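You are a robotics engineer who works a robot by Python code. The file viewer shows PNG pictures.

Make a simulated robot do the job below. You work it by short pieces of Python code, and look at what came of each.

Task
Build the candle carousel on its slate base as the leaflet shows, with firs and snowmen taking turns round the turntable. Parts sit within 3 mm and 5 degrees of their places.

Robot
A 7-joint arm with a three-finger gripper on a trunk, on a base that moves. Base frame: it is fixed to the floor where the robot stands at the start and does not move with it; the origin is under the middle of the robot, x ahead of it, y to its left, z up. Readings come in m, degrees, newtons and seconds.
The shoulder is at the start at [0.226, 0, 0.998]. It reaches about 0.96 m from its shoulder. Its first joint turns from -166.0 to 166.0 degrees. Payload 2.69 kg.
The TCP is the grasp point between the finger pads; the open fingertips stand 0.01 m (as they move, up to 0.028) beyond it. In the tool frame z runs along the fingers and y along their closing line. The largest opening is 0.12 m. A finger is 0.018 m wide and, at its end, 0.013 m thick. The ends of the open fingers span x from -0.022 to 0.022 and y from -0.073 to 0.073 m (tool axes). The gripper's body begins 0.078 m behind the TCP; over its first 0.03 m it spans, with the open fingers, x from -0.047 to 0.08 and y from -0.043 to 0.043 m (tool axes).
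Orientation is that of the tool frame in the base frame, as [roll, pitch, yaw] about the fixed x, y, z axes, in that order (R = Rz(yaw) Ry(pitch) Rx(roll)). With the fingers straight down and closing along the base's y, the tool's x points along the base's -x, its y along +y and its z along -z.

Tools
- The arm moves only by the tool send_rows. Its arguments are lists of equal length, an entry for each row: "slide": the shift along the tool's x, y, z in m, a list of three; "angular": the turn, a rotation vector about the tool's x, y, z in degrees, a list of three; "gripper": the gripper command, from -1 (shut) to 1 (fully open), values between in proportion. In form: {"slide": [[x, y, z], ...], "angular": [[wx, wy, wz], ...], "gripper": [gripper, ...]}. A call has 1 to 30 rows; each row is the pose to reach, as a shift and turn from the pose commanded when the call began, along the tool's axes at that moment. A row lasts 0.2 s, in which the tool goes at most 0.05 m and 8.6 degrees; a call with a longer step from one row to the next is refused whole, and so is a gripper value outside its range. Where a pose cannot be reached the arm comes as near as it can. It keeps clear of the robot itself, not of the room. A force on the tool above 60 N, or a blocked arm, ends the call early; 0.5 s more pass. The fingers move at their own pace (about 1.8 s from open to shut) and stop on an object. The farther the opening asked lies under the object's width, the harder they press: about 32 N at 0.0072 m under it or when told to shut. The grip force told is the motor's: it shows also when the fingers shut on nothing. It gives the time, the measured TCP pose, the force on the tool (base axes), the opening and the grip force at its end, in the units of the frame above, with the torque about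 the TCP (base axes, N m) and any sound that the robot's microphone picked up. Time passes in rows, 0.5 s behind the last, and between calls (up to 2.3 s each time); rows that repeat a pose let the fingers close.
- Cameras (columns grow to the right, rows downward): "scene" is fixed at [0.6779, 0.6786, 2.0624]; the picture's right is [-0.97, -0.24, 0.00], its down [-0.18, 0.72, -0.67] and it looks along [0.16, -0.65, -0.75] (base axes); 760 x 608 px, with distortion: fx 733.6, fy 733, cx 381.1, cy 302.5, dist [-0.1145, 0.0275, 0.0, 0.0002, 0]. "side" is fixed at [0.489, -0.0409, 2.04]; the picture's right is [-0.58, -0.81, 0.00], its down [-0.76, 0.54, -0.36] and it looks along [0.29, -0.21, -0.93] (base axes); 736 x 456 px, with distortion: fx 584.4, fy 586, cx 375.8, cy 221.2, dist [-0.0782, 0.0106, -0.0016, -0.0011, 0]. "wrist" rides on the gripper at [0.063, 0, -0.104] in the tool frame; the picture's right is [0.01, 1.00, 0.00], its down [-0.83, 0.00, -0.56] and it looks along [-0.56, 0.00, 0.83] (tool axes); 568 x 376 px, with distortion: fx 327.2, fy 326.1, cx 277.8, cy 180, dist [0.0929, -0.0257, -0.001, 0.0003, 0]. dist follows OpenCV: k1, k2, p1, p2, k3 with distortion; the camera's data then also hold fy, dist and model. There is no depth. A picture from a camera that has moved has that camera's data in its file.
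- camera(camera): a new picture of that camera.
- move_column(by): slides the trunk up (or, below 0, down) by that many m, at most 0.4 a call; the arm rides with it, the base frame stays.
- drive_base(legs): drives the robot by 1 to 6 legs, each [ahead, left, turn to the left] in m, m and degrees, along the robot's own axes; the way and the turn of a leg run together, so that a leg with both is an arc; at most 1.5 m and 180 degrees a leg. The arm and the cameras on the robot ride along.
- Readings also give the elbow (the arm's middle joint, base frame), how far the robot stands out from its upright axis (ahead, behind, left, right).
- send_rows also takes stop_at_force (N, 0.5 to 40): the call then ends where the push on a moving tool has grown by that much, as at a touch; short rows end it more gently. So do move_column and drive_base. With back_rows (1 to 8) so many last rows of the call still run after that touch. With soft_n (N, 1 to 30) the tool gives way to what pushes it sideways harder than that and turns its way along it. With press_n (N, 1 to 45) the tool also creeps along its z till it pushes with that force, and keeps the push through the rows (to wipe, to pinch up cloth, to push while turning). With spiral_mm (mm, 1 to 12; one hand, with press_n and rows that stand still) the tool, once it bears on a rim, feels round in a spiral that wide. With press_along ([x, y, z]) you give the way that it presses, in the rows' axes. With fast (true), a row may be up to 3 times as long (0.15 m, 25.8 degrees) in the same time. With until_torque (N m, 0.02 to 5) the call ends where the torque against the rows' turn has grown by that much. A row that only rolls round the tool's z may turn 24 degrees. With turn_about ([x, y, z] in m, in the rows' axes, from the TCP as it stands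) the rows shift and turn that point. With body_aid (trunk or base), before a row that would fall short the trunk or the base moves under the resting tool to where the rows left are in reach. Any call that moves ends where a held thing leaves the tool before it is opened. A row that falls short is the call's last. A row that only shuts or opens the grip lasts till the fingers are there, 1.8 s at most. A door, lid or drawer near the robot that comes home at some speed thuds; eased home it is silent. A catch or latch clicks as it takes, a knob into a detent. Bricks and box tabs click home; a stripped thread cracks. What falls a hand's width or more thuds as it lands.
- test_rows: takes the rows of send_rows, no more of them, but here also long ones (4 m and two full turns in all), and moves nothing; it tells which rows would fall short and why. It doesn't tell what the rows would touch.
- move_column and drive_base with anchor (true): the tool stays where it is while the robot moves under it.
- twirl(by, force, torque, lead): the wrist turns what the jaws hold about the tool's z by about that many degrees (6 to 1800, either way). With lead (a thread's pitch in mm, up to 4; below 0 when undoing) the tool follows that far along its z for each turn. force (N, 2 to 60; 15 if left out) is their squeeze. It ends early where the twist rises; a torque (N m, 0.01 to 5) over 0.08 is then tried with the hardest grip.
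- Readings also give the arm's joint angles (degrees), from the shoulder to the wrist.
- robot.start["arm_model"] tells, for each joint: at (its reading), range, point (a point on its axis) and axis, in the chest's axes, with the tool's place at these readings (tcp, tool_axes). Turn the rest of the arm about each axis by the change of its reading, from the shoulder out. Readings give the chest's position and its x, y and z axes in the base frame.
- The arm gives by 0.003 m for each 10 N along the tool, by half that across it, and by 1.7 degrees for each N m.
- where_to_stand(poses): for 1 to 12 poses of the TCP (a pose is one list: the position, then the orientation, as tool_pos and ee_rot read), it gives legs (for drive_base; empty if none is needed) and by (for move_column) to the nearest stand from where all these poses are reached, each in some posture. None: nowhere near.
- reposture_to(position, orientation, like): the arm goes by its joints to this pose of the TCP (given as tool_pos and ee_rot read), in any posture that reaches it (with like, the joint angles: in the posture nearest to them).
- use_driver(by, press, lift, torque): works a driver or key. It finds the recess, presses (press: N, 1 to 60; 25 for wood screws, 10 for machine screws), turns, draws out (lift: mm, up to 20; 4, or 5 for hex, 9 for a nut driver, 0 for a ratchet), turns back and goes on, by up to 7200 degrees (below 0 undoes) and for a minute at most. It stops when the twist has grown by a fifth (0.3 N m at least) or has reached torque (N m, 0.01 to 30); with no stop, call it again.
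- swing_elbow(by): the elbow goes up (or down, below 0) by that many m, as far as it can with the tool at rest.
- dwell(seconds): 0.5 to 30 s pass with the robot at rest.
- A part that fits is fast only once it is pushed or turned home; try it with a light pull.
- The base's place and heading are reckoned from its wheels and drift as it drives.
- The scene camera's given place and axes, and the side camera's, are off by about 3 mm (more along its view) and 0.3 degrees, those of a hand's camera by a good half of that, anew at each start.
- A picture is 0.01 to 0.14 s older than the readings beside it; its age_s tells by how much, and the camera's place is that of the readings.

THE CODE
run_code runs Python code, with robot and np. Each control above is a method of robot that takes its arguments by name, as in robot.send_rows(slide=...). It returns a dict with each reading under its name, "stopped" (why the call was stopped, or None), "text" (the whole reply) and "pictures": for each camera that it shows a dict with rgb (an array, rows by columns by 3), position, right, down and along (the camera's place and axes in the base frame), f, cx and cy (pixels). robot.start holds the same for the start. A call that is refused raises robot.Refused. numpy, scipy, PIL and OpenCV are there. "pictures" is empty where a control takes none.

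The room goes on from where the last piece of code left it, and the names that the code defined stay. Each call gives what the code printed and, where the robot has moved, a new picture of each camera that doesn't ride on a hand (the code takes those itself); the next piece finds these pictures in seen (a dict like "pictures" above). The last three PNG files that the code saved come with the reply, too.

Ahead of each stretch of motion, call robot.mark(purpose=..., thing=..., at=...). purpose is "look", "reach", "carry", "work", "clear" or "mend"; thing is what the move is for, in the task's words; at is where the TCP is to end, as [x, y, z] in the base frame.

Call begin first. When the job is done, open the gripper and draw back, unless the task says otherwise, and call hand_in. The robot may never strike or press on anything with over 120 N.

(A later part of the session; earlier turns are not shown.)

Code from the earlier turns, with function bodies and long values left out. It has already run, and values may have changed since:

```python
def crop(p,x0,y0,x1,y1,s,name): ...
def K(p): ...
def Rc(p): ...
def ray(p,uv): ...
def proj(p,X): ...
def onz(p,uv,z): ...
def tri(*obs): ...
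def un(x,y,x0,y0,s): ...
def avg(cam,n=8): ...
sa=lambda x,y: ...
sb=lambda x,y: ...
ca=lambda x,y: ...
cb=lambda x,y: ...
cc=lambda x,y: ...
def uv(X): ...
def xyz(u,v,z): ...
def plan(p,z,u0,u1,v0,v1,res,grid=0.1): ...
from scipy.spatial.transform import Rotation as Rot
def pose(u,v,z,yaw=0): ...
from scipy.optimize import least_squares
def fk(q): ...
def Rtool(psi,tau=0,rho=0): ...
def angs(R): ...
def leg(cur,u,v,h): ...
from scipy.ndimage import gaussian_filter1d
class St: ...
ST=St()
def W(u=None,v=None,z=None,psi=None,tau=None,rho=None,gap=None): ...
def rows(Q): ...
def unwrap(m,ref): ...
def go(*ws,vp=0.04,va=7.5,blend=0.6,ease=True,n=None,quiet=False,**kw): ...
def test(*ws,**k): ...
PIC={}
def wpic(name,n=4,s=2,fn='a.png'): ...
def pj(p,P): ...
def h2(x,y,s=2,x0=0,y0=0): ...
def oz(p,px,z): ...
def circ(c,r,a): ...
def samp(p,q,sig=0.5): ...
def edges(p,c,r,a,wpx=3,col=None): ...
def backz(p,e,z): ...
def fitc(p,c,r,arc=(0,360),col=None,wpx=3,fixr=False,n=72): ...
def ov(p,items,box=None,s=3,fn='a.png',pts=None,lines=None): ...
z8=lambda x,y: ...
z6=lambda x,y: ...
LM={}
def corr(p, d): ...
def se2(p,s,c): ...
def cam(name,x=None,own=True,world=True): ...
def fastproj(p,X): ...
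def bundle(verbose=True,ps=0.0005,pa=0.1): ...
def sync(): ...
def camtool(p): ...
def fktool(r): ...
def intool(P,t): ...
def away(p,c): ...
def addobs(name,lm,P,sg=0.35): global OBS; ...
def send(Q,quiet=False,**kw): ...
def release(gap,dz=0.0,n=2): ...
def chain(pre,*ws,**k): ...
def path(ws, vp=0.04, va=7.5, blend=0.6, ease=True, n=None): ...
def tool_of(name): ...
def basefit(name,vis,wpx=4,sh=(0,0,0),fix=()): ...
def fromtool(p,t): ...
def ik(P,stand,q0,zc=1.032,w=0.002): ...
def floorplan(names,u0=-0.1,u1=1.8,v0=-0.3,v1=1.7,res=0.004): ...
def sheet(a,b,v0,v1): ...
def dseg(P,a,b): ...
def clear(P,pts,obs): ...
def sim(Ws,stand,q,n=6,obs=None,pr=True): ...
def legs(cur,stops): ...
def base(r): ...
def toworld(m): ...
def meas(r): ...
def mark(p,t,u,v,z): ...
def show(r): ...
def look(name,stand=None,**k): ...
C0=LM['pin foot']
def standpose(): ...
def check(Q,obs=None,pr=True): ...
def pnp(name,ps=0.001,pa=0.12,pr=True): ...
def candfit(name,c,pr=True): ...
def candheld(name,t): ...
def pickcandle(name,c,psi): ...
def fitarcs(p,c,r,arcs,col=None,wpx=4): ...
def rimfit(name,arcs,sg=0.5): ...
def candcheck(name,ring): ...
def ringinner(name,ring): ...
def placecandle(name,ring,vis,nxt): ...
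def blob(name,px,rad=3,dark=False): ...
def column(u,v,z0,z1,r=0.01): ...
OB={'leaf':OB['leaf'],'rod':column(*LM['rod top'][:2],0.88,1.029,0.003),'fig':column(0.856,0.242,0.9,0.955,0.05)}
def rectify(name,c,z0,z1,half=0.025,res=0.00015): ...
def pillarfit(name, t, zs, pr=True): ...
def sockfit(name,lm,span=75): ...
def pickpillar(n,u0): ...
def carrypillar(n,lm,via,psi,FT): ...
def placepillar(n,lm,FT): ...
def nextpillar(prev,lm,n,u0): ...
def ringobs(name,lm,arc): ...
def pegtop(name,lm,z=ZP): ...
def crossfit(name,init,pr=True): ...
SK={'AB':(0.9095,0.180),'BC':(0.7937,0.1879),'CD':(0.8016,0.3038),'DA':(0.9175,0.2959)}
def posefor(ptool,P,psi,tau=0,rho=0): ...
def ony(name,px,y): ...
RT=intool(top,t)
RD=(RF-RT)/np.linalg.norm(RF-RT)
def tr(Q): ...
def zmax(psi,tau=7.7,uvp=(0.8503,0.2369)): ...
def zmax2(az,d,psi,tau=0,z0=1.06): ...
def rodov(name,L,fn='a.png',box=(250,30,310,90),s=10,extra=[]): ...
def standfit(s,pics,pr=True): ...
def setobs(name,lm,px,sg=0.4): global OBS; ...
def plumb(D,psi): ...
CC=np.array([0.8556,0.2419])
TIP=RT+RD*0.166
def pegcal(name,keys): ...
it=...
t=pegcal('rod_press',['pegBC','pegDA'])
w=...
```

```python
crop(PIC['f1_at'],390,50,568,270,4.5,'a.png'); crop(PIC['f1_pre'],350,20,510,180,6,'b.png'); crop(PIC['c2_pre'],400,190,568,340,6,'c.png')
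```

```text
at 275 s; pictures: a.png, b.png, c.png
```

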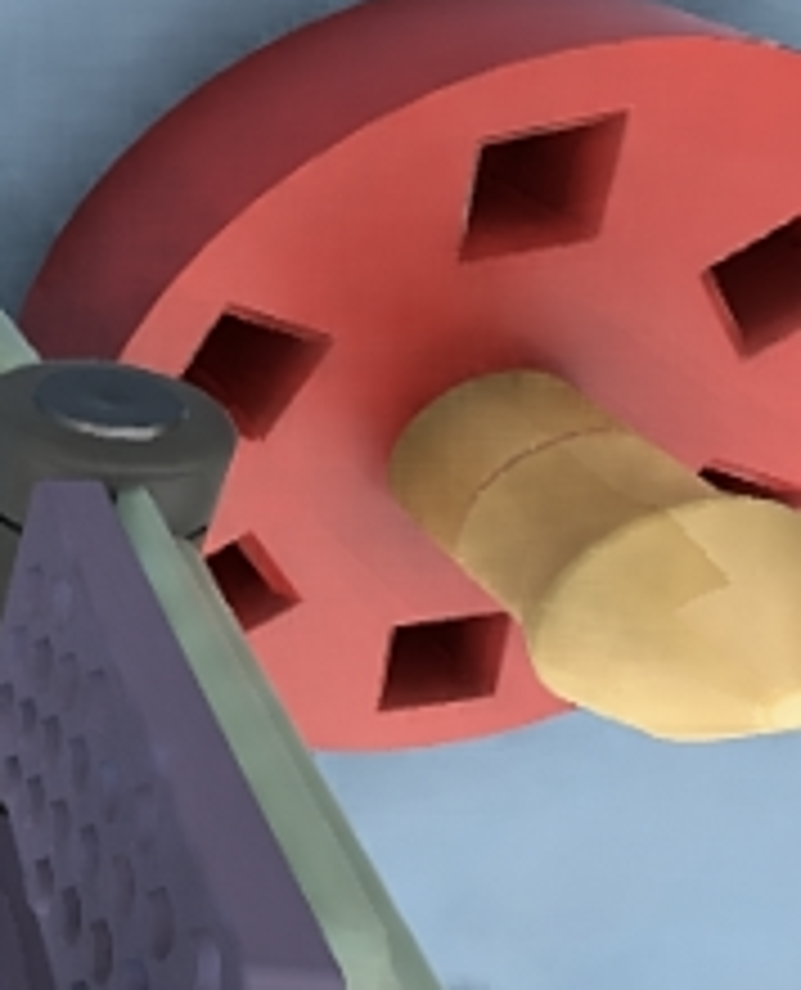

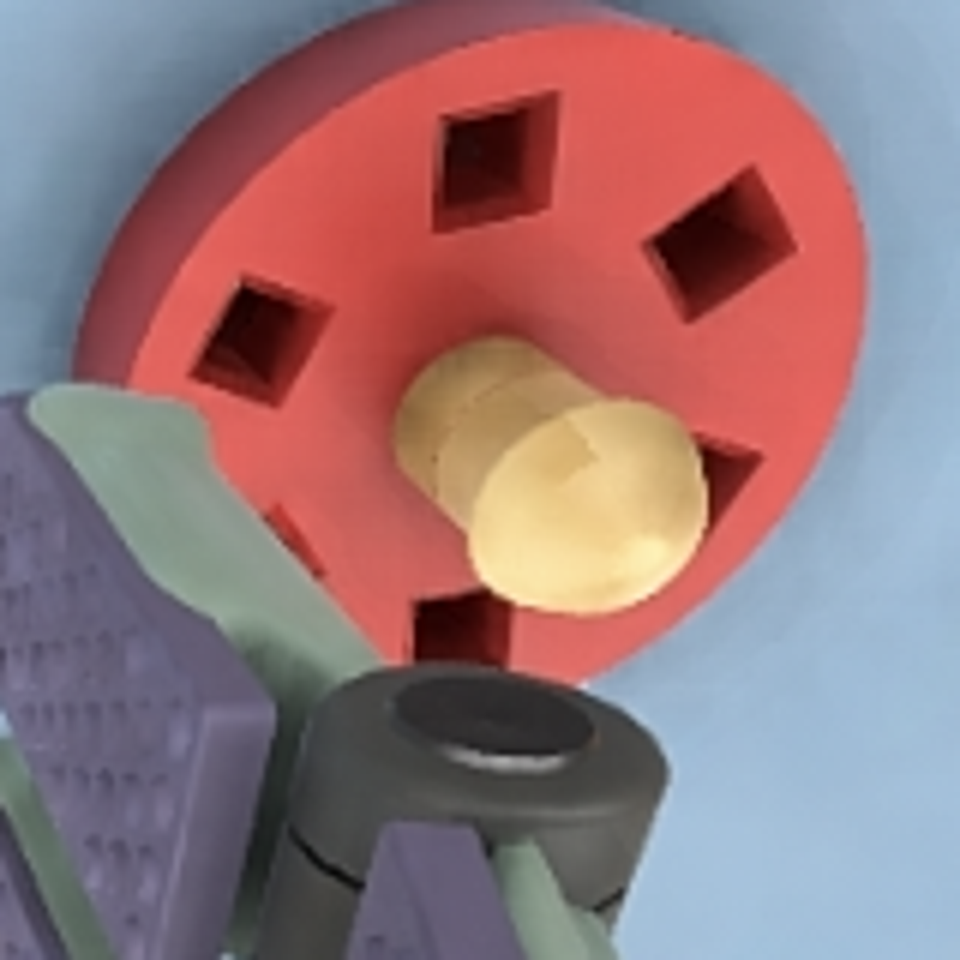

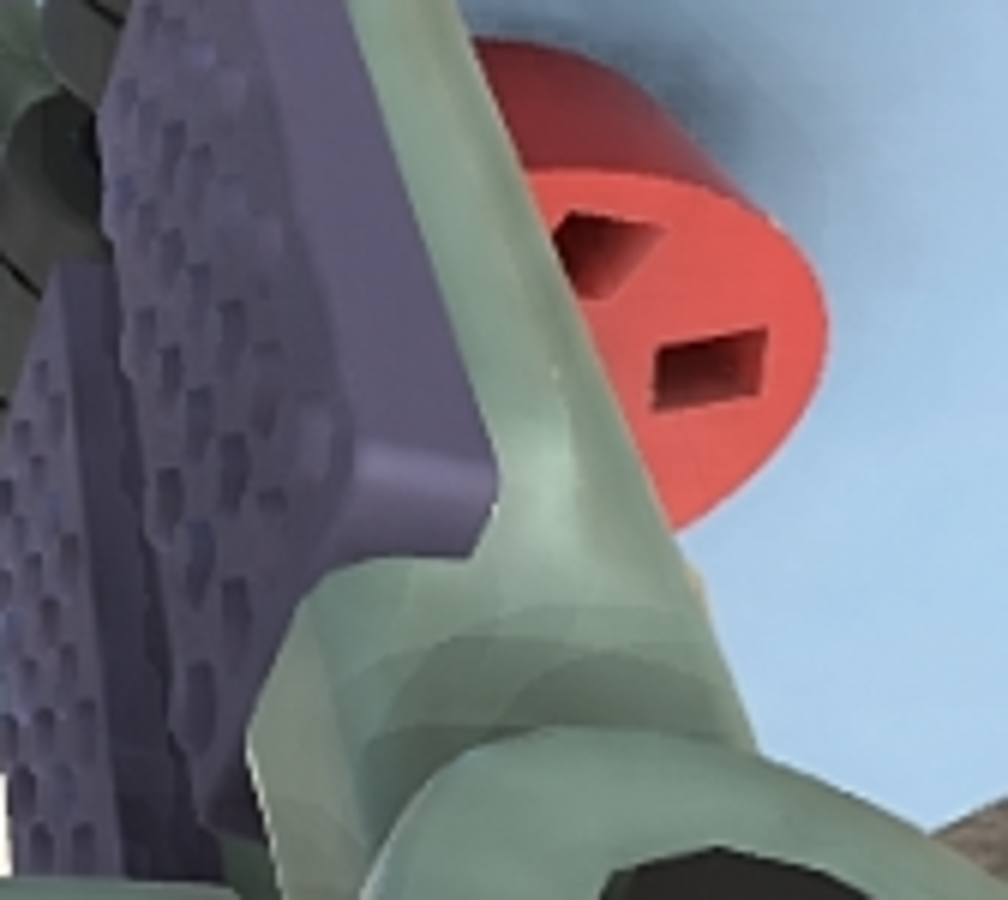

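```python
cor={'f1_pre':((350,20,6),[[(440,115),(560,90),(552,208),(433,235)],[(643,243),(753,165),(798,247),(688,323)],[(241,275),(333,308),(277,408),(190,377)]]),
     'L0':((470,25,9),[[(387,275),(483,227),(492,292),(398,338)],[(583,290),(664,210),(717,245),(638,322)],[(238,420),(320,413),(288,492),(208,493)],[(236,615),(302,552),(358,580),(292,643)]])}
for nme,(bx,hs) in cor.items():
    w=cam(nme); o=fitc(w,[1.132,0.408,0.882],0.0385,wpx=4); 
    a=away(w,[1.132,0.408]); o=fitc(w,[1.132,0.408,0.882],0.0385,(a-100,a+100) if nme=='L0' else (a+90,a+290),wpx=4); print(nme,o[0].round(4),round(o[1],4),round(o[2],2))
    for h_ in hs:
        X=np.array([oz(w,un(x,y,*bx),0.882) for x,y in h_]); m=X.mean(0); d=m-o[0]
        print('   r %.4f ang %.1f'%(np.hypot(*d[:2]),np.degrees(np.arctan2(d[1],d[0]))),'sides',(np.linalg.norm(X-np.roll(X,1,0),axis=1)*1000).round(1), m.round(4))
    ov(w,[(o[0],o[1]),(o[0]-[0,0,0.024],o[1])],box=(bx[0],bx[1]-15,568,bx[1]+150),s=4,fn='a.png' if nme=='L0' else 'b.png')
```

```text
f1_pre [1.1319 0.409  0.882 ] 0.0378 0.08
   r 0.0259 ang 112.0 sides [11.6 11.2 11.3 11.4] [1.1222 0.433  0.882 ]
   r 0.0260 ang 51.7 sides [10.9 11.  10.8 11.1] [1.148  0.4294 0.882 ]
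   r 0.0258 ang 172.9 sides [11.  10.8 11.1 10.6] [1.1063 0.4122 0.882 ]
L0 [1.1304 0.4092 0.882 ] 0.0378 0.13
   r 0.0257 ang 170.9 sides [10.3 11.  10.3 10.9] [1.1051 0.4133 0.882 ]
   r 0.0261 ang 110.4 sides [10.5 11.3 10.4 11. ] [1.1213 0.4337 0.882 ]
   r 0.0259 ang -127.8 sides [10.6 10.6 11.4 10.9] [1.1146 0.3888 0.882 ]
   r 0.0260 ang -67.4 sides [10.9 10.7 10.8 10.7] [1.1404 0.3852 0.882 ]
at 275 s; pictures: b.png, a.png
```

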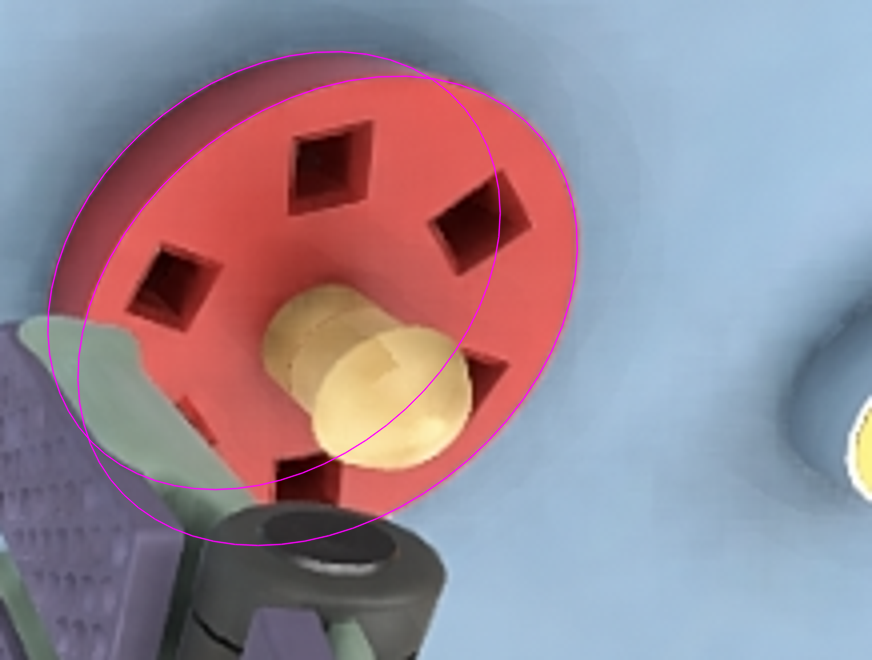

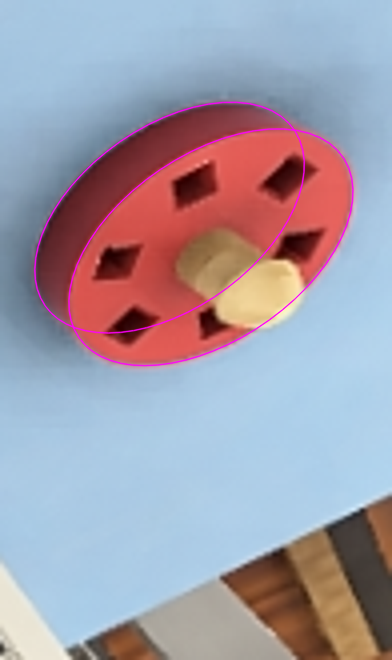

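```python
HUB=np.array([1.131,0.409])
ST.cmd=t.copy()
mark('clear','rod',t[0],t[1],1.138)
Q=chain(release(0.04,0.0,n=1),W(z=1.138),vp=0.022); print(tr(Q))
send(Q); p=look('rod_after',fn='b.png'); t=pegcal('rod_after',['pegBC','pegDA']); w=cam('rod_after')
ov(w,[((*CC,1.095),0.002),((*CC,1.093),0.004),((*CC,1.024),0.004),((*CC,1.024),0.006)],box=(245,45,315,165),s=7,fn='a.png')
```

```text
every row is in reach
t 277.4 | uvz [0.8505 0.247  1.1374] ang [-42.2   7.8  -0.3] F [-0.   0.6 -0.3] M [-0.01 -0.02  0.01] gap 0.0399 gf 0.1
   q [-47.5, 113.6, 48.3, 112.7, 53.6, 107.9, 140.7] elbow [0.764 0.584 1.2  ]
   meas-cmd mm [ 0.1  0.3 -0.6] [0.01 0.13 0.11] rows 6
  cam-cmd [ 0.5  2.2 -1.1] [ 0.09  0.11 -0.05]  fk-cmd [-0.1  1.7 -1.9]
   pegBC [1.4 1.3 0. ] 0.11   pegDA [1.1 1.6 0. ] 0.06  pnp [-1.6 -0.   0.1] [ 0.    0.1  -0.04] rms 0.11 tool [  0.8497   0.2476   1.1368 -42.1751   7.7779  -0.5158]
at 277 s; pictures: scene, side, b.png, a.png
```

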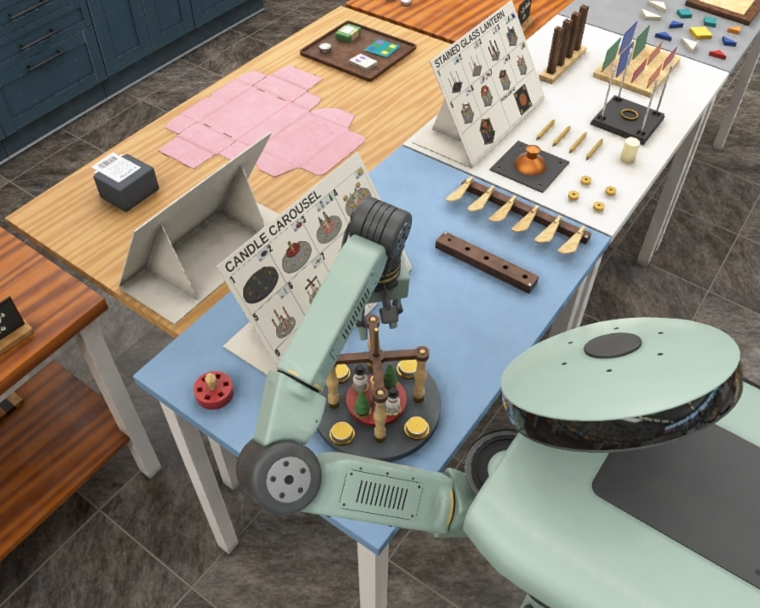

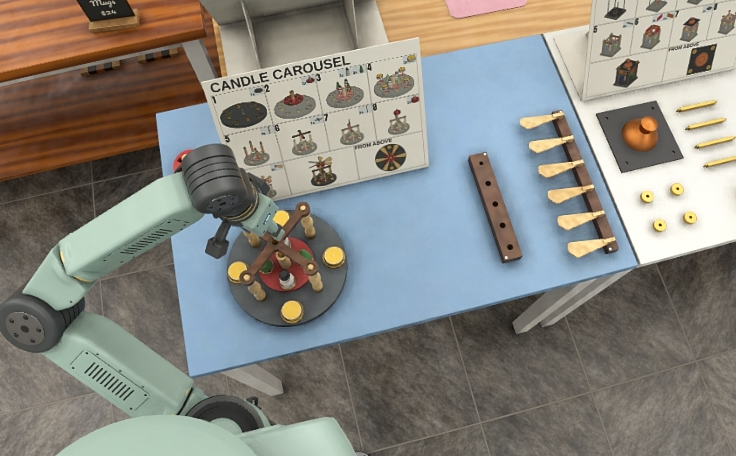

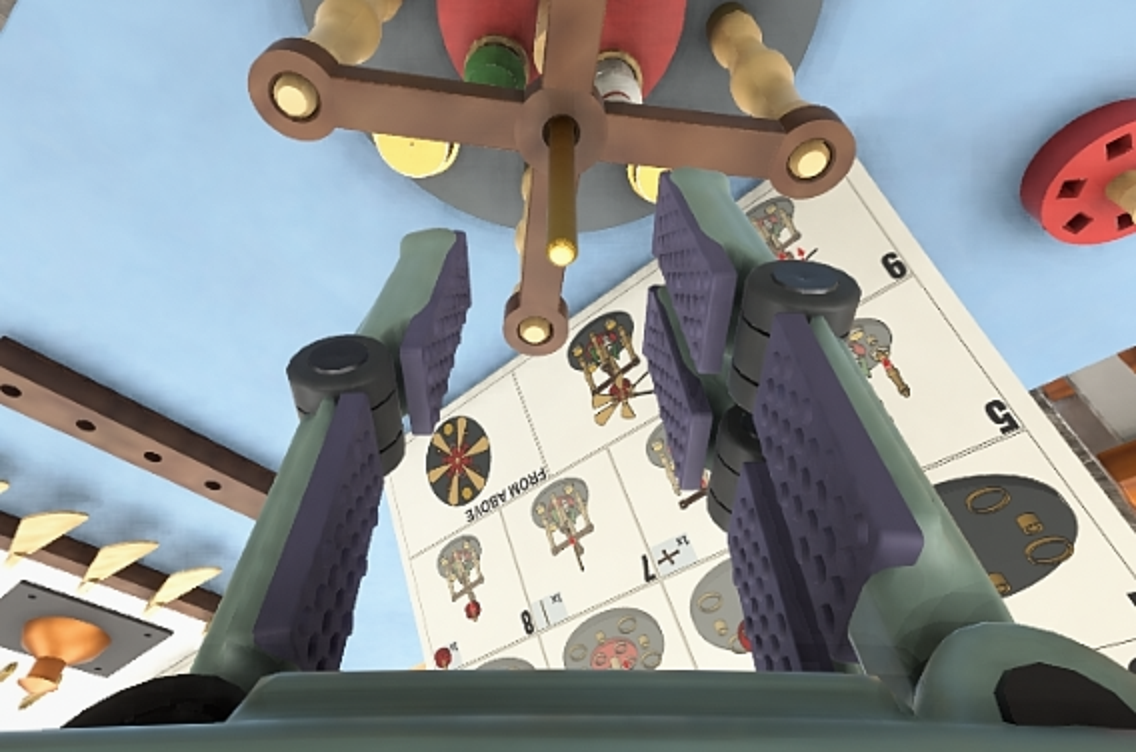

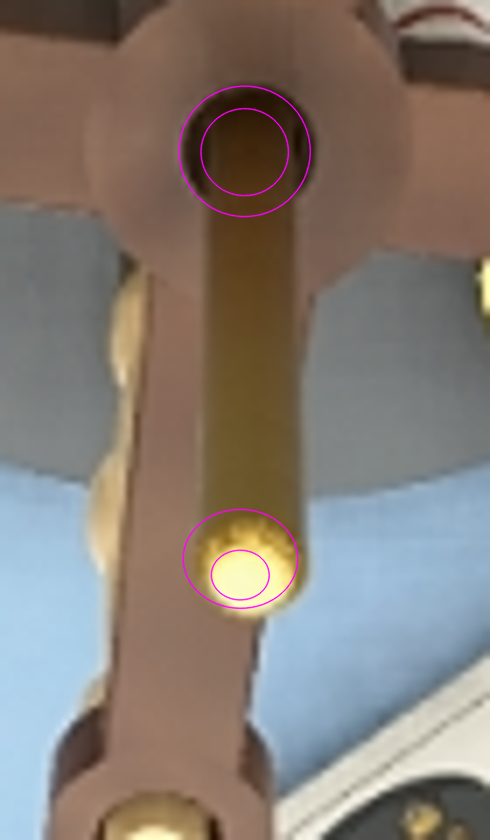

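```python
RTOP=oz(w,un(252,581,245,45,7),1.095); print('rod top',RTOP.round(4),'raw',oz(cam('rod_after',own=False),un(252,581,245,45,7),1.095).round(4))
OB['rod']=column(0.856,0.242,1.024,1.095,0.004)
ST.cmd=tool_of('rod_after')
Q=path([W(0.91,0.33,1.135,-25,4,0,0.10),W(1.03,0.42,1.07,-5,0,0),W(*HUB,0.99,0,0,0),W(*HUB,0.955)],vp=[0.035,0.04,0.035,0.016],blend=0.8)
cl,er=check(Q,{k:OB[k] for k in('leaf','cross','rod')}); s=tr(Q); print(s); print(Q[:,:4].round(3))
if cl>0.02 and s.startswith('every'):
    mark('reach','hub',*HUB,0.886); send(Q); p=look('hub_pre',fn='a.png')
```

```text
rod top [0.8565 0.2422 1.095 ] raw [0.8578 0.2436 1.095 ]
check: rows 15 clear (np.float64(0.046), 'hand', 'leaf') at [ 1.131  0.409  0.961 -0.004] err 0.0000 q end [-41. 101.  80.  72.  83. 102. 148.] margin [109.  11.  67.  35.  81.   2.  24.] elbow end [0.816 0.568 1.109] zmin 1.109
every row is in reach
[[  0.86    0.262   1.137 -39.109]
 [  0.878   0.286   1.136 -34.099]
 [  0.899   0.312   1.134 -28.621]
 [  0.922   0.337   1.127 -23.46 ]
 [  0.948   0.358   1.114 -18.668]
 [  0.976   0.379   1.099 -14.023]
 [  1.004   0.399   1.084  -9.563]
 [  1.031   0.413   1.067  -5.966]
 [  1.057   0.416   1.048  -3.788]
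 [  1.083   0.414   1.028  -2.375]
 [  1.107   0.412   1.008  -1.171]
 [  1.124   0.41    0.989  -0.339]
 [  1.13    0.409   0.973  -0.042]
 [  1.131   0.409   0.961  -0.004]
 [  1.131   0.409   0.955   0.   ]]
t 280.9 | uvz [1.132  0.4103 0.9577] ang [0.1 0.2 0.3] F [1.2 0.3 0.8] M [-0.03  0.02  0.01] gap 0.0999 gf 0.2
   q [-40.8, 101.4, 80.9, 71.9, 82.0, 102.0, 147.2] elbow [0.819 0.571 1.116]
   meas-cmd mm [1.  1.3 2.7] [0.14 0.2  0.3 ] rows 15
  cam-cmd [2.  1.7 4.1] [0.06 0.03 0.11]  fk-cmd [1.  2.  3.2]
at 281 s; pictures: scene, side, a.png
```

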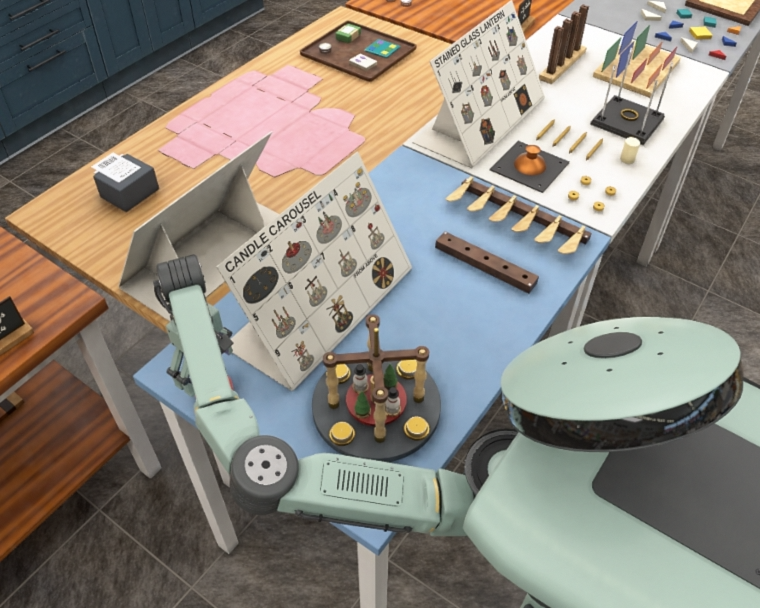

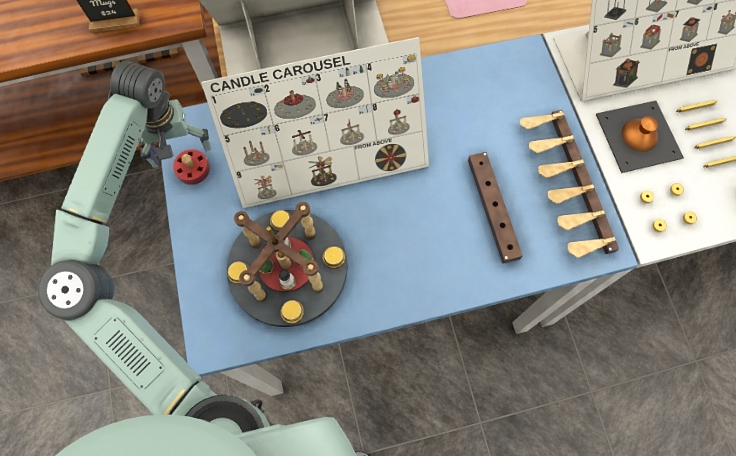

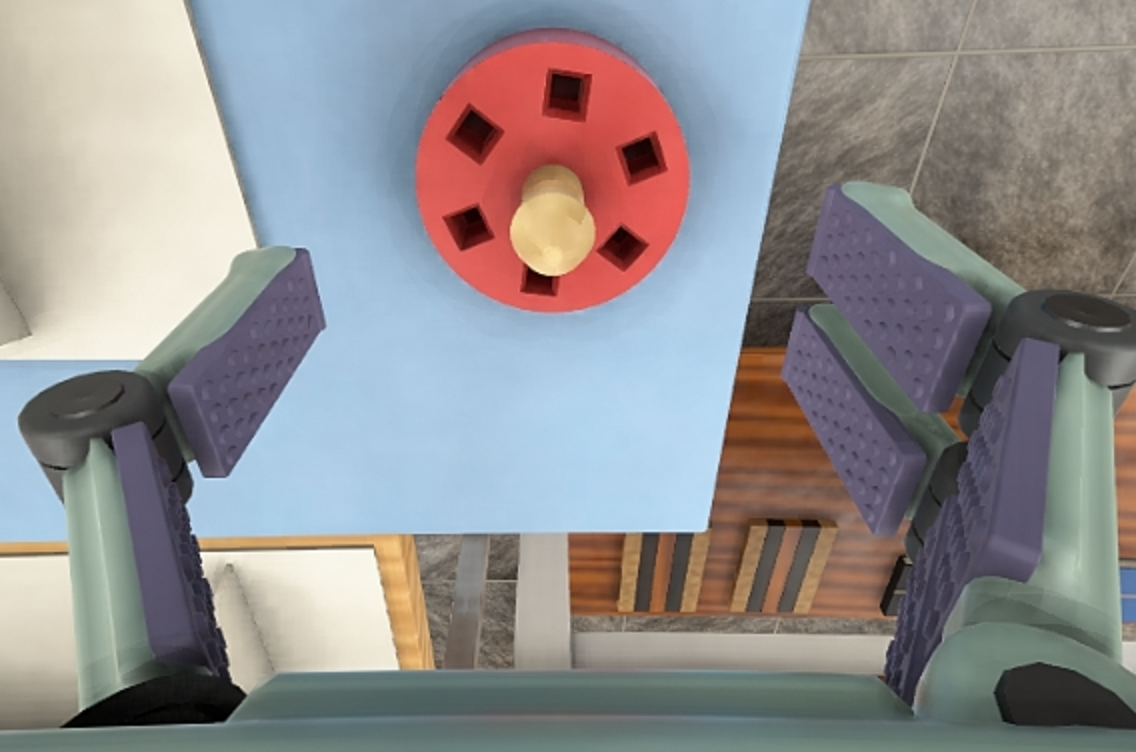

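```python
HR=0.026; HM=0.0055; DR=0.038
def hubR(ang,tl): return Rot.from_rotvec([tl[0],tl[1],0]).as_matrix()@Rot.from_euler('z',ang,degrees=True).as_matrix()
def hole_loc(k,h=HM,z=0.0):
    a=np.radians(60*k); e=np.array([np.cos(a),np.sin(a),0]); f=np.array([-e[1],e[0],0])
    return np.array([e*(HR+i*h)+f*j*h+[0,0,z] for i,j in((-1,-1),(1,-1),(1,1),(-1,1))])
def findedge(w,P,Pn,wpx,mode):
    """P: points on the edge, Pn: points a little outward (on the red face); returns pixel points and a mask"""
    q0=pj(w,P); n=pj(w,Pn)-q0; return q0,n
def hubfit(name,c0,ang0,holes=range(6),rim=(0,360),tilt_sig=3.0,z_sig=0.004,wps=(4,2,1.2,1.2),pr=True,tl0=(0,0),rimmask=None):
    w=cam(name); x=np.r_[0,0,0,tl0,0.]; c0=np.array(c0,float)
    L=[];T=[];N=[];kind=[]
    for k in holes:
        C=hole_loc(k); m=C.mean(0)
        for i in range(4):
            a,b=C[i],C[(i+1)%4]
            for s in np.linspace(0.2,0.8,5): L.append(a+(b-a)*s); T.append((b-a)/np.linalg.norm(b-a)); N.append(((a+b)/2-m)/HM); kind.append(0)
    if rim is not None:
        for a in np.radians(np.arange(rim[0],rim[1],4)):
            e=np.array([np.cos(a),np.sin(a),0]); e=Rot.from_euler('z',-ang0,degrees=True).apply(e)
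            L.append(e*DR); T.append([-e[1],e[0],0]); N.append(-e); kind.append(1)
    L,T,N,kind=map(np.array,(L,T,N,kind))
    pose=lambda x:(c0+x[:3],hubR(ang0+np.degrees(x[5]),x[3:5]))
    H,Wd=w['rgb'].shape[:2]
    for wp in wps:
        c,R=pose(x); P=c+L@R.T; q0=fastproj(w,P); tt=fastproj(w,P+T@R.T*1e-4)-q0; n=np.c_[tt[:,1],-tt[:,0]]; n/=np.linalg.norm(n,axis=1)[:,None]
        n*=np.sign(((fastproj(w,P+N@R.T*1e-4)-q0)*n).sum(1))[:,None]   # n points onto the red top face
        s=np.arange(-wp,wp+.01,0.125); q=q0[:,None]+n[:,None]*s[None,:,None]
        A=samp(w,q+n[:,None]*0.5); B=samp(w,q-n[:,None]*0.5); red=lambda c_:c_[...,0]-0.5*c_[...,2]
        g=gaussian_filter1d(red(A)-red(B),2,axis=1)
        # outermost clear peak
        pk=(g[:,1:-1]>=g[:,:-2])&(g[:,1:-1]>=g[:,2:])&(g[:,1:-1]>np.maximum(6,0.3*g.max(1))[:,None])
        ok=pk.any(1); i=len(s)-2-np.argmax(pk[:,::-1],1); e=q[np.arange(len(L)),i]
        f_=samp(w,e+n*1.8); ok&=(f_[:,0]>1.45*f_[:,1])&(f_[:,0]>1.3*f_[:,2])&(e[:,0]>2)&(e[:,0]<Wd-3)&(e[:,1]>2)&(e[:,1]<H-3)
        def f(x):
            c,R=pose(x); return np.r_[((fastproj(w,c+L[ok]@R.T)-e[ok])*n[ok]).sum(1)/0.3,np.degrees(x[3:5])/tilt_sig,x[2]/z_sig]
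        r=least_squares(f,x,loss='cauchy',f_scale=1.0,x_scale=[.001]*3+[.02]*3); x=r.x
    c,R=pose(x); ang=ang0+np.degrees(x[5])
    J=r.jac; sd=np.sqrt(np.diag(np.linalg.pinv(J.T@J)))
    if pr: print('hub c',c.round(4),'ang %.2f'%ang,'axis lean u,v deg',np.degrees(R[:2,2]).round(2),'med px %.2f'%(np.median(np.abs(r.fun[:-3]))*0.3),'n',ok[kind==0].sum(),ok[kind==1].sum(),'sd',(sd[:3]*1000).round(2),np.degrees(sd[3:]).round(2))
    return c,R,ang,x[3:5]
def hublines(c,R,extra=()):
    a=np.linspace(0,2*np.pi,80); Ls=[c+np.c_[DR*np.cos(a),DR*np.sin(a),0*a]@R.T]
    for k in range(6):
        for h,z in ((HM,0),)+tuple(extra):
            C=hole_loc(k,h,z); Ls.append(c+np.r_[C,C[:1]]@R.T)
    return Ls
w=cam('hub_pre'); t=tool_of('hub_pre'); print(t.round(4))
c,R,ang,tl=hubfit('hub_pre',[1.1315,0.409,0.882],52)
ov(w,[],box=(200,5,350,165),s=6,fn='a.png',lines=hublines(c,R)); crop(w,215,25,340,95,9,'b.png')
```

```text
[1.133  0.4107 0.9591 0.0612 0.0318 0.1125]
hub c [1.1326 0.4095 0.8841] ang 52.20 axis lean u,v deg [0.43 0.1 ] med px 0.19 n 102 88 sd [0.05 0.03 0.17] [0.25 0.25 0.1 ]
at 281 s; pictures: a.png, b.png
```

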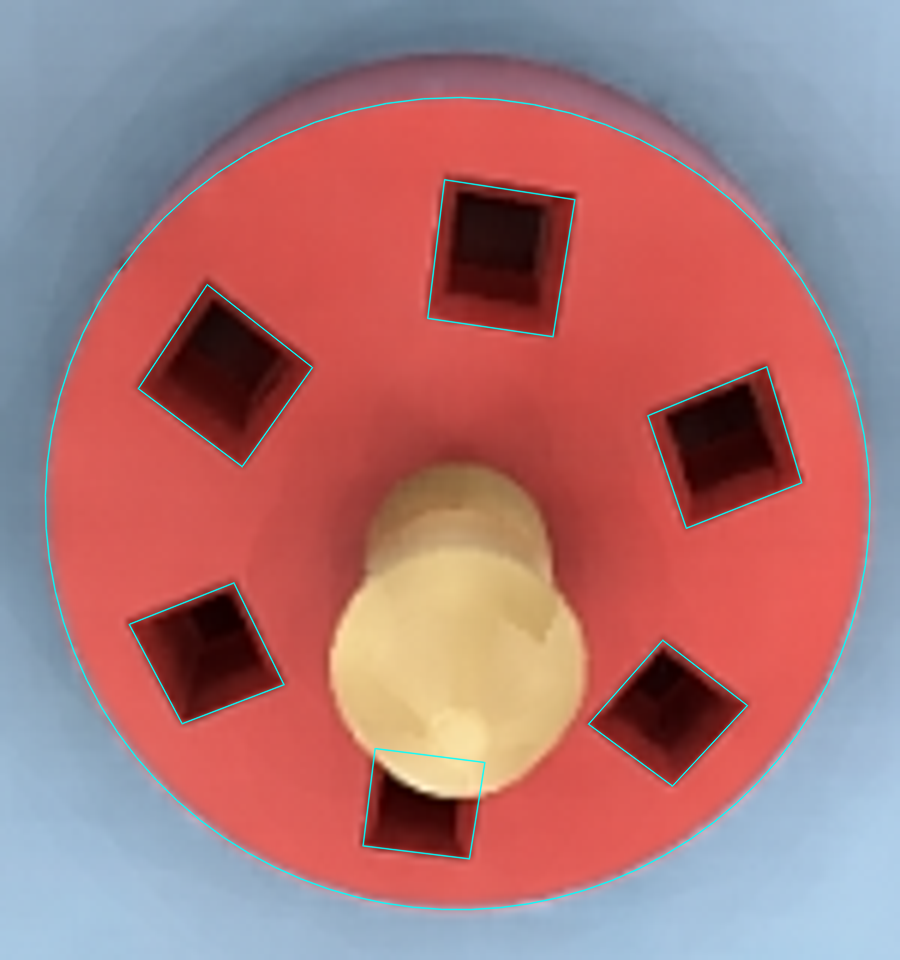

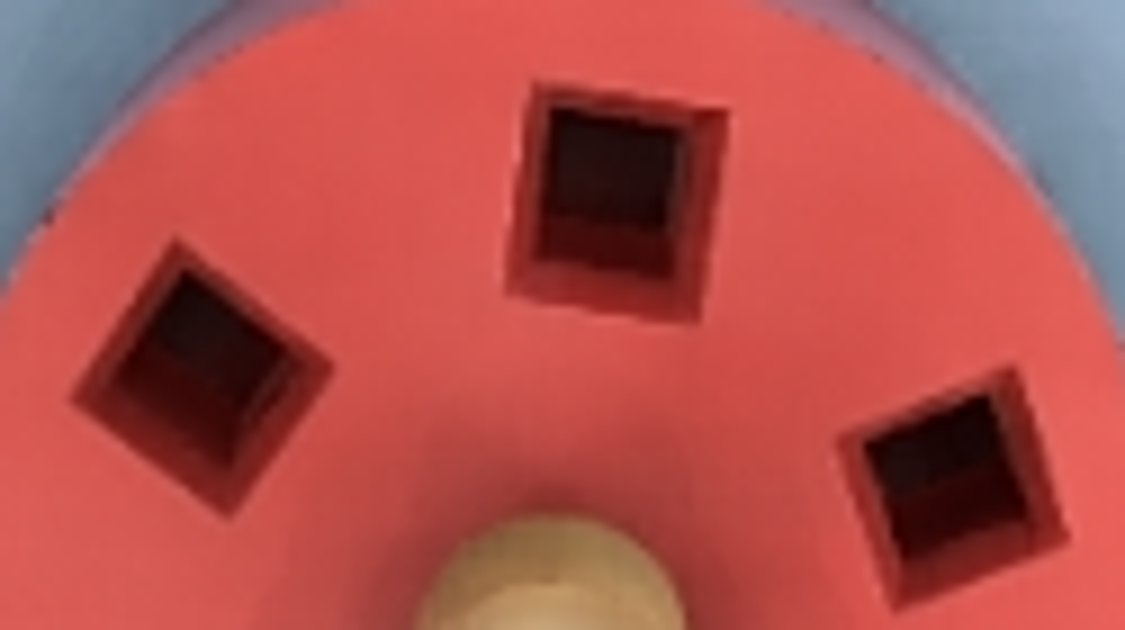

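```python
ST.cmd=t.copy()
mark('reach','hub',*c[:2],0.888)
go(W(*c[:2],0.92,0,0,0,0.094),W(*c[:2],0.888),vp=[0.018,0.013])
p=look('hub_at',fn='b.png'); t=tool_of('hub_at'); c2,R2,ang2,_=hubfit('hub_at',c,ang); print((intool(c2,t)*1000).round(1))
```

```text
t 282.7 | uvz [1.1317 0.4107 0.8862] ang [0.1 0.1 0.3] F [ 0.2 -0.3 -0.1] M [-0.01 -0.02  0.03] gap 0.0942 gf 0.1
   q [-42.5, 96.0, 84.7, 76.6, 85.6, 96.5, 145.5] elbow [0.814 0.582 1.078]
   meas-cmd mm [-0.9  1.2 -1.8] [0.14 0.1  0.3 ] rows 7
  cam-cmd [-1.4  1.  -2.2] [0.2  0.02 0.22]  fk-cmd [-1.9  1.  -1.9]
hub c [1.1318 0.4104 0.8824] ang 52.48 axis lean u,v deg [ 0.01 -0.3 ] med px 0.22 n 81 75 sd [0.04 0.03 0.08] [0.12 0.13 0.08]
[-0.6 -0.2  3.4]
at 283 s; pictures: scene, side, b.png
```

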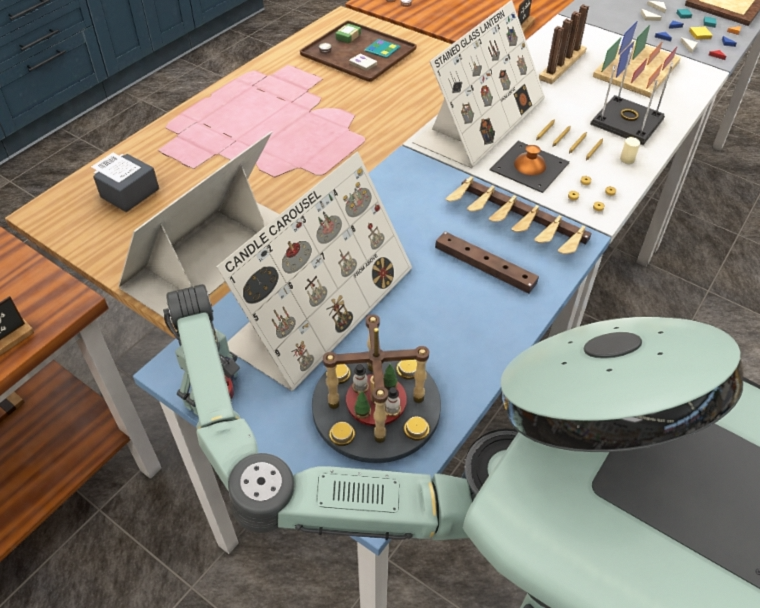

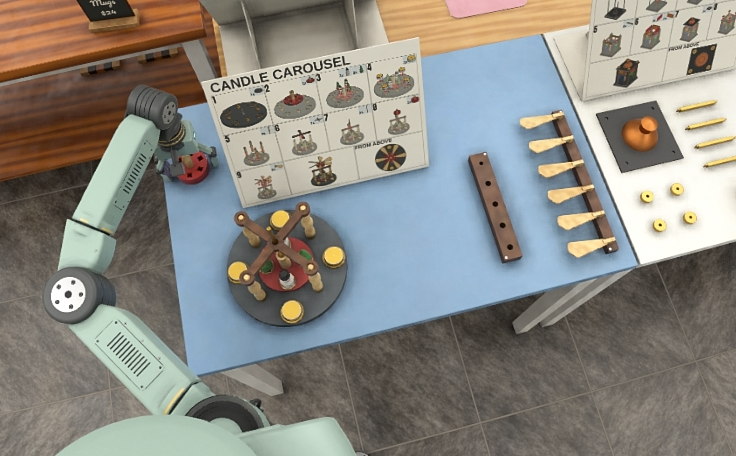

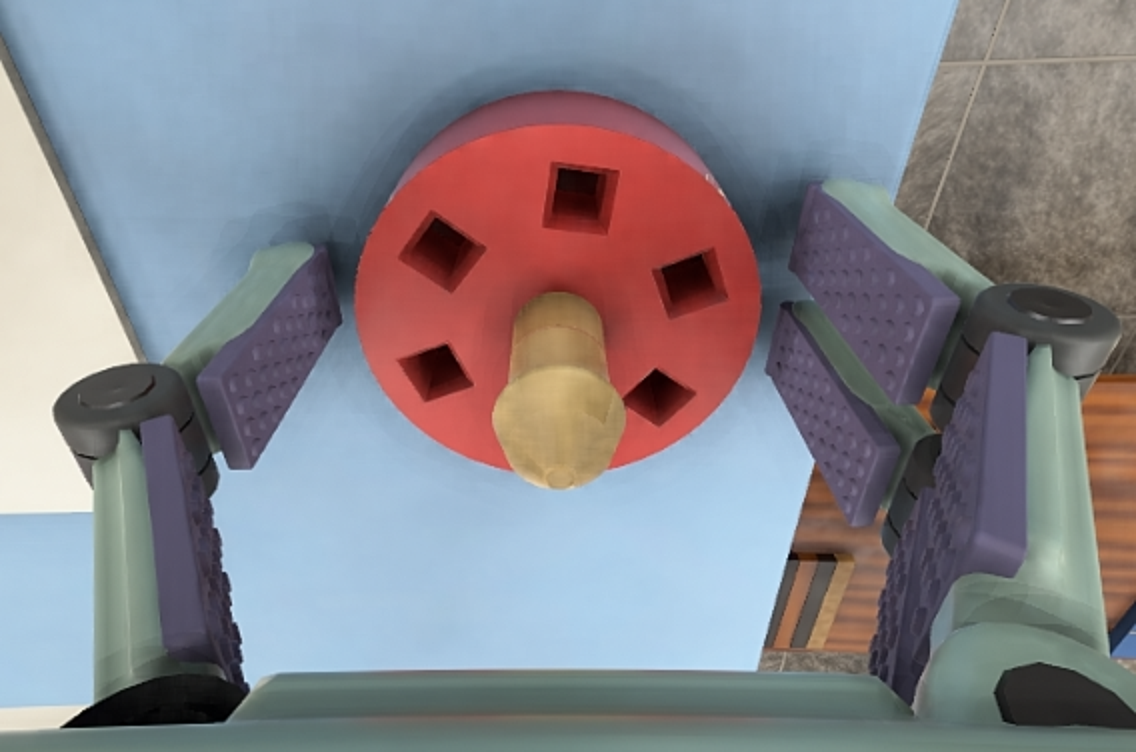

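```python
ST.cmd=t.copy()
go(W(gap=0.0),n=1)
p=look('hub_grip',fn='b.png'); t=tool_of('hub_grip'); c2,R2,ang2,_=hubfit('hub_grip',c2,ang2); HC=intool(c2,t); HA=ang2-t[3]; HAX=Rtool(*t[3:6]).T@xyz(*R2[:,2]); print((HC*1000).round(1),HA,HAX)
ST.cmd=t.copy()
psi=26.0-HA
Th=posefor(HC+[0,0,0.024],[*RTOP[:2],1.104],psi,0,0); print(Th.round(4))
Q=path([W(z=0.95),W(1.07,0.41,1.06,-5,0,0),W(0.95,0.35,1.145,-18),W(*Th[:2],1.148,*Th[3:]),W(*Th[:3])],vp=[0.025,0.04,0.04,0.03,0.01],blend=0.8)
cl,er=check(Q,{k:OB[k] for k in('leaf','cross','rod')}); s=tr(Q); print(s); print(Q[:,:4].round(3))
if cl>0.02 and s.startswith('every') and 0.07<ST.r['finger_gap']<0.08:
    mark('carry','hub',*Th[:2],1.10); send(Q); p=look('hub_hov',fn='a.png')
```

```text
t 283.9 | uvz [1.1315 0.4105 0.8867] ang [0.1 0.2 0.2] F [ 0.3  0.  -0.6] M [-0.04 -0.01 -0.01] gap 0.0755 gf 31.3
   q [-42.5, 96.0, 84.7, 76.6, 85.6, 96.5, 145.4] elbow [0.814 0.582 1.078]
   >> mean force: [0.14, 0.03, 0.23]
   meas-cmd mm [0.3 0.  0.9] [-0.06  0.18 -0.02] rows 1
  cam-cmd [-0.1 -0.2  0.5] [ 0.02  0.02 -0.01]  fk-cmd [-0.5 -0.   0.3]
hub c [1.132  0.4109 0.8826] ang 52.50 axis lean u,v deg [-0.03 -0.43] med px 0.24 n 87 79 sd [0.04 0.03 0.08] [0.12 0.12 0.08]
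[-1.   0.5  3.7] 52.27876892005142 [-0.0002 -0.0039 -1.    ]
[  0.8554   0.2422   1.1317 -26.2788   0.       0.    ]
check: rows 18 clear (np.float64(0.037), 'wr', 'leaf') at [1.131 0.41  0.9   0.22 ] err 0.0000 q end [-47. 119.  55. 108.  49. 109. 129.] margin [112.   4.  63.  39.  79.   0.  25.] elbow end [0.758 0.563 1.231] zmin 1.085
every row is in reach
[[  1.131   0.41    0.9     0.22 ]
 [  1.131   0.41    0.922   0.177]
 [  1.126   0.41    0.948  -0.176]
 [  1.114   0.41    0.978  -1.209]
 [  1.097   0.41    1.011  -2.732]
 [  1.076   0.408   1.043  -4.56 ]
 [  1.052   0.4     1.07   -7.   ]
 [  1.024   0.387   1.092  -9.996]
 [  0.995   0.372   1.113 -13.137]
 [  0.967   0.357   1.131 -16.127]
 [  0.942   0.339   1.142 -18.57 ]
 [  0.922   0.318   1.146 -20.447]
 [  0.903   0.296   1.146 -22.141]
 [  0.884   0.274   1.147 -23.797]
 [  0.867   0.256   1.146 -25.247]
 [  0.858   0.245   1.142 -26.061]
 [  0.856   0.243   1.135 -26.245]
 [  0.855   0.242   1.132 -26.279]]
t 288.0 | uvz [0.8546 0.241  1.1324] ang [-26.   -0.   -0.2] F [-0.4 -0.1 -1.9] M [-0.01  0.02  0.02] gap 0.0755 gf 30.6
   q [-45.8, 119.2, 55.2, 108.1, 49.1, 108.6, 127.5] elbow [0.761 0.562 1.229]
   meas-cmd mm [-0.8 -1.1  0.7] [ 0.32 -0.   -0.2 ] rows 18
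  cam-cmd [-1.1  0.6  1. ] [ 0.31  0.05 -0.12]  fk-cmd [-1.6  0.4  0.5]
at 288 s; pictures: scene, side, b.png, a.png
```

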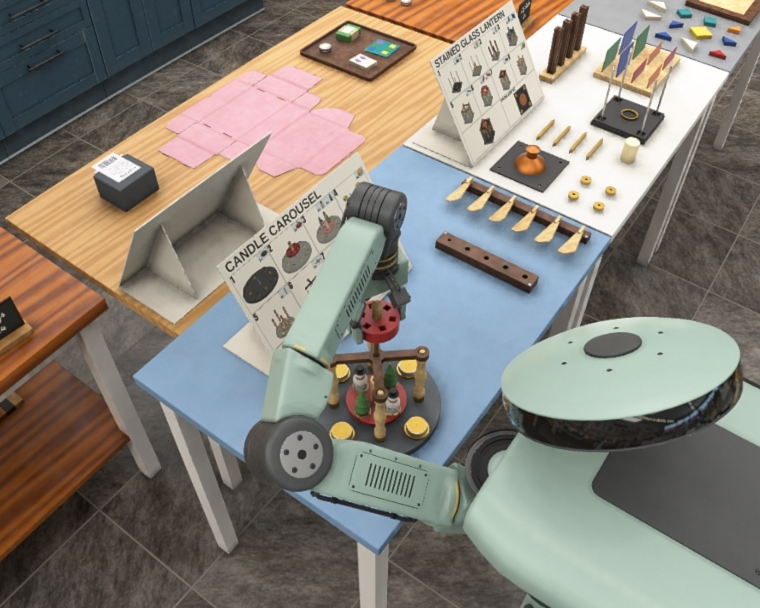

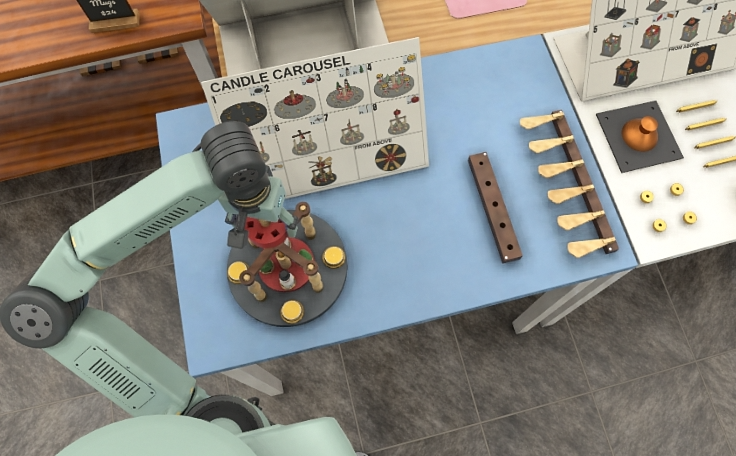

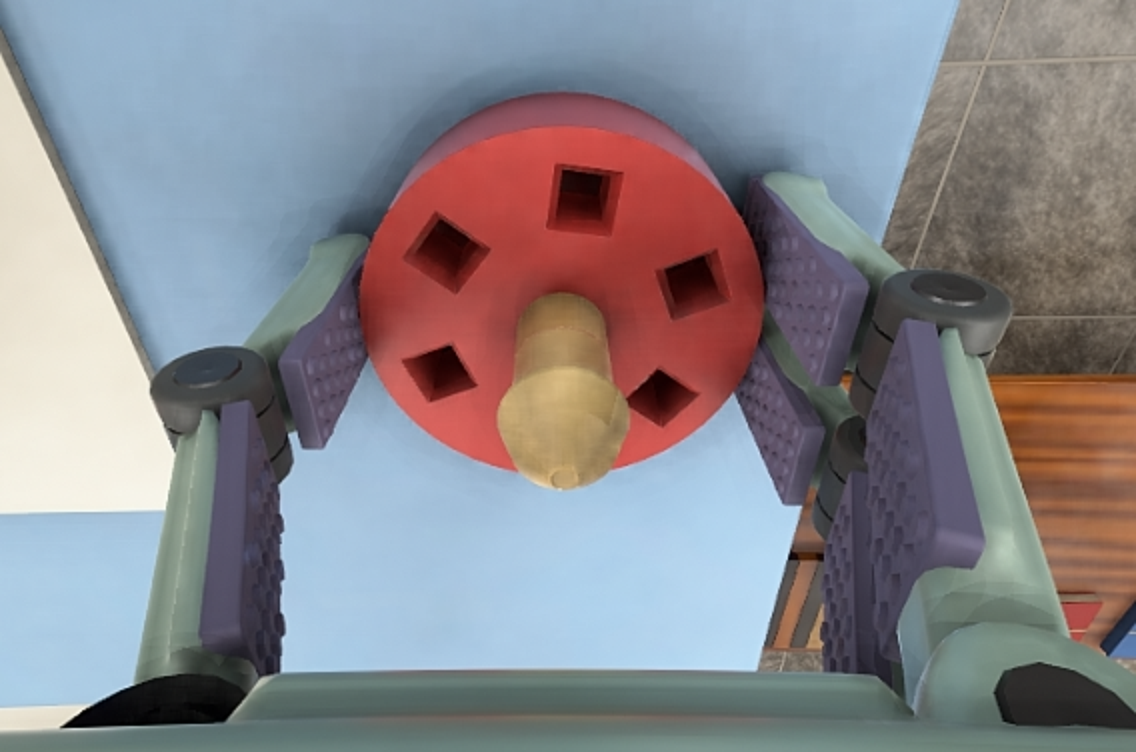

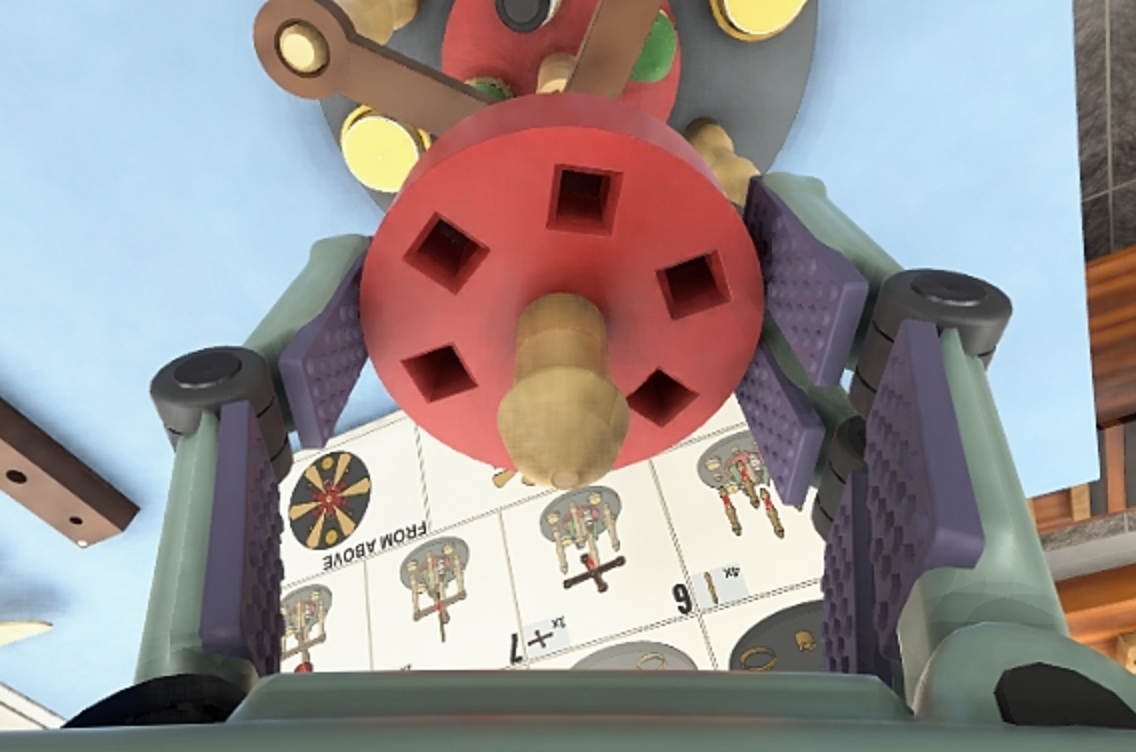

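```python
t=pegcal('hub_hov',['pegBC']); w=cam('hub_hov')
print('bore mouth',fromtool(HC+[0,0,0.024],t).round(4),'rod top',RTOP.round(4))
it=[(LM['peg'+k],0.0043) for k in SK]+[((*SK[k],1.024),0.0134) for k in SK]+[(LM['ring'+k],0.0233) for k in 'ABCD']+[((*C0[:2],0.886),0.011),((*C0[:2],0.878),0.12)]
ov(w,it,box=(110,0,430,120),s=3.5,fn='a.png')
```

```text
pegBC [0.6 1.1 0. ] 0.14  pnp [-0.9  0.1 -0.3] [-0.    0.05  0.02] rms 0.05 tool [  0.8538   0.2419   1.133  -25.977    0.0467  -0.1698]
bore mouth [0.8549 0.2418 1.1053] rod top [0.8565 0.2422 1.095 ]
at 288 s; pictures: a.png
```

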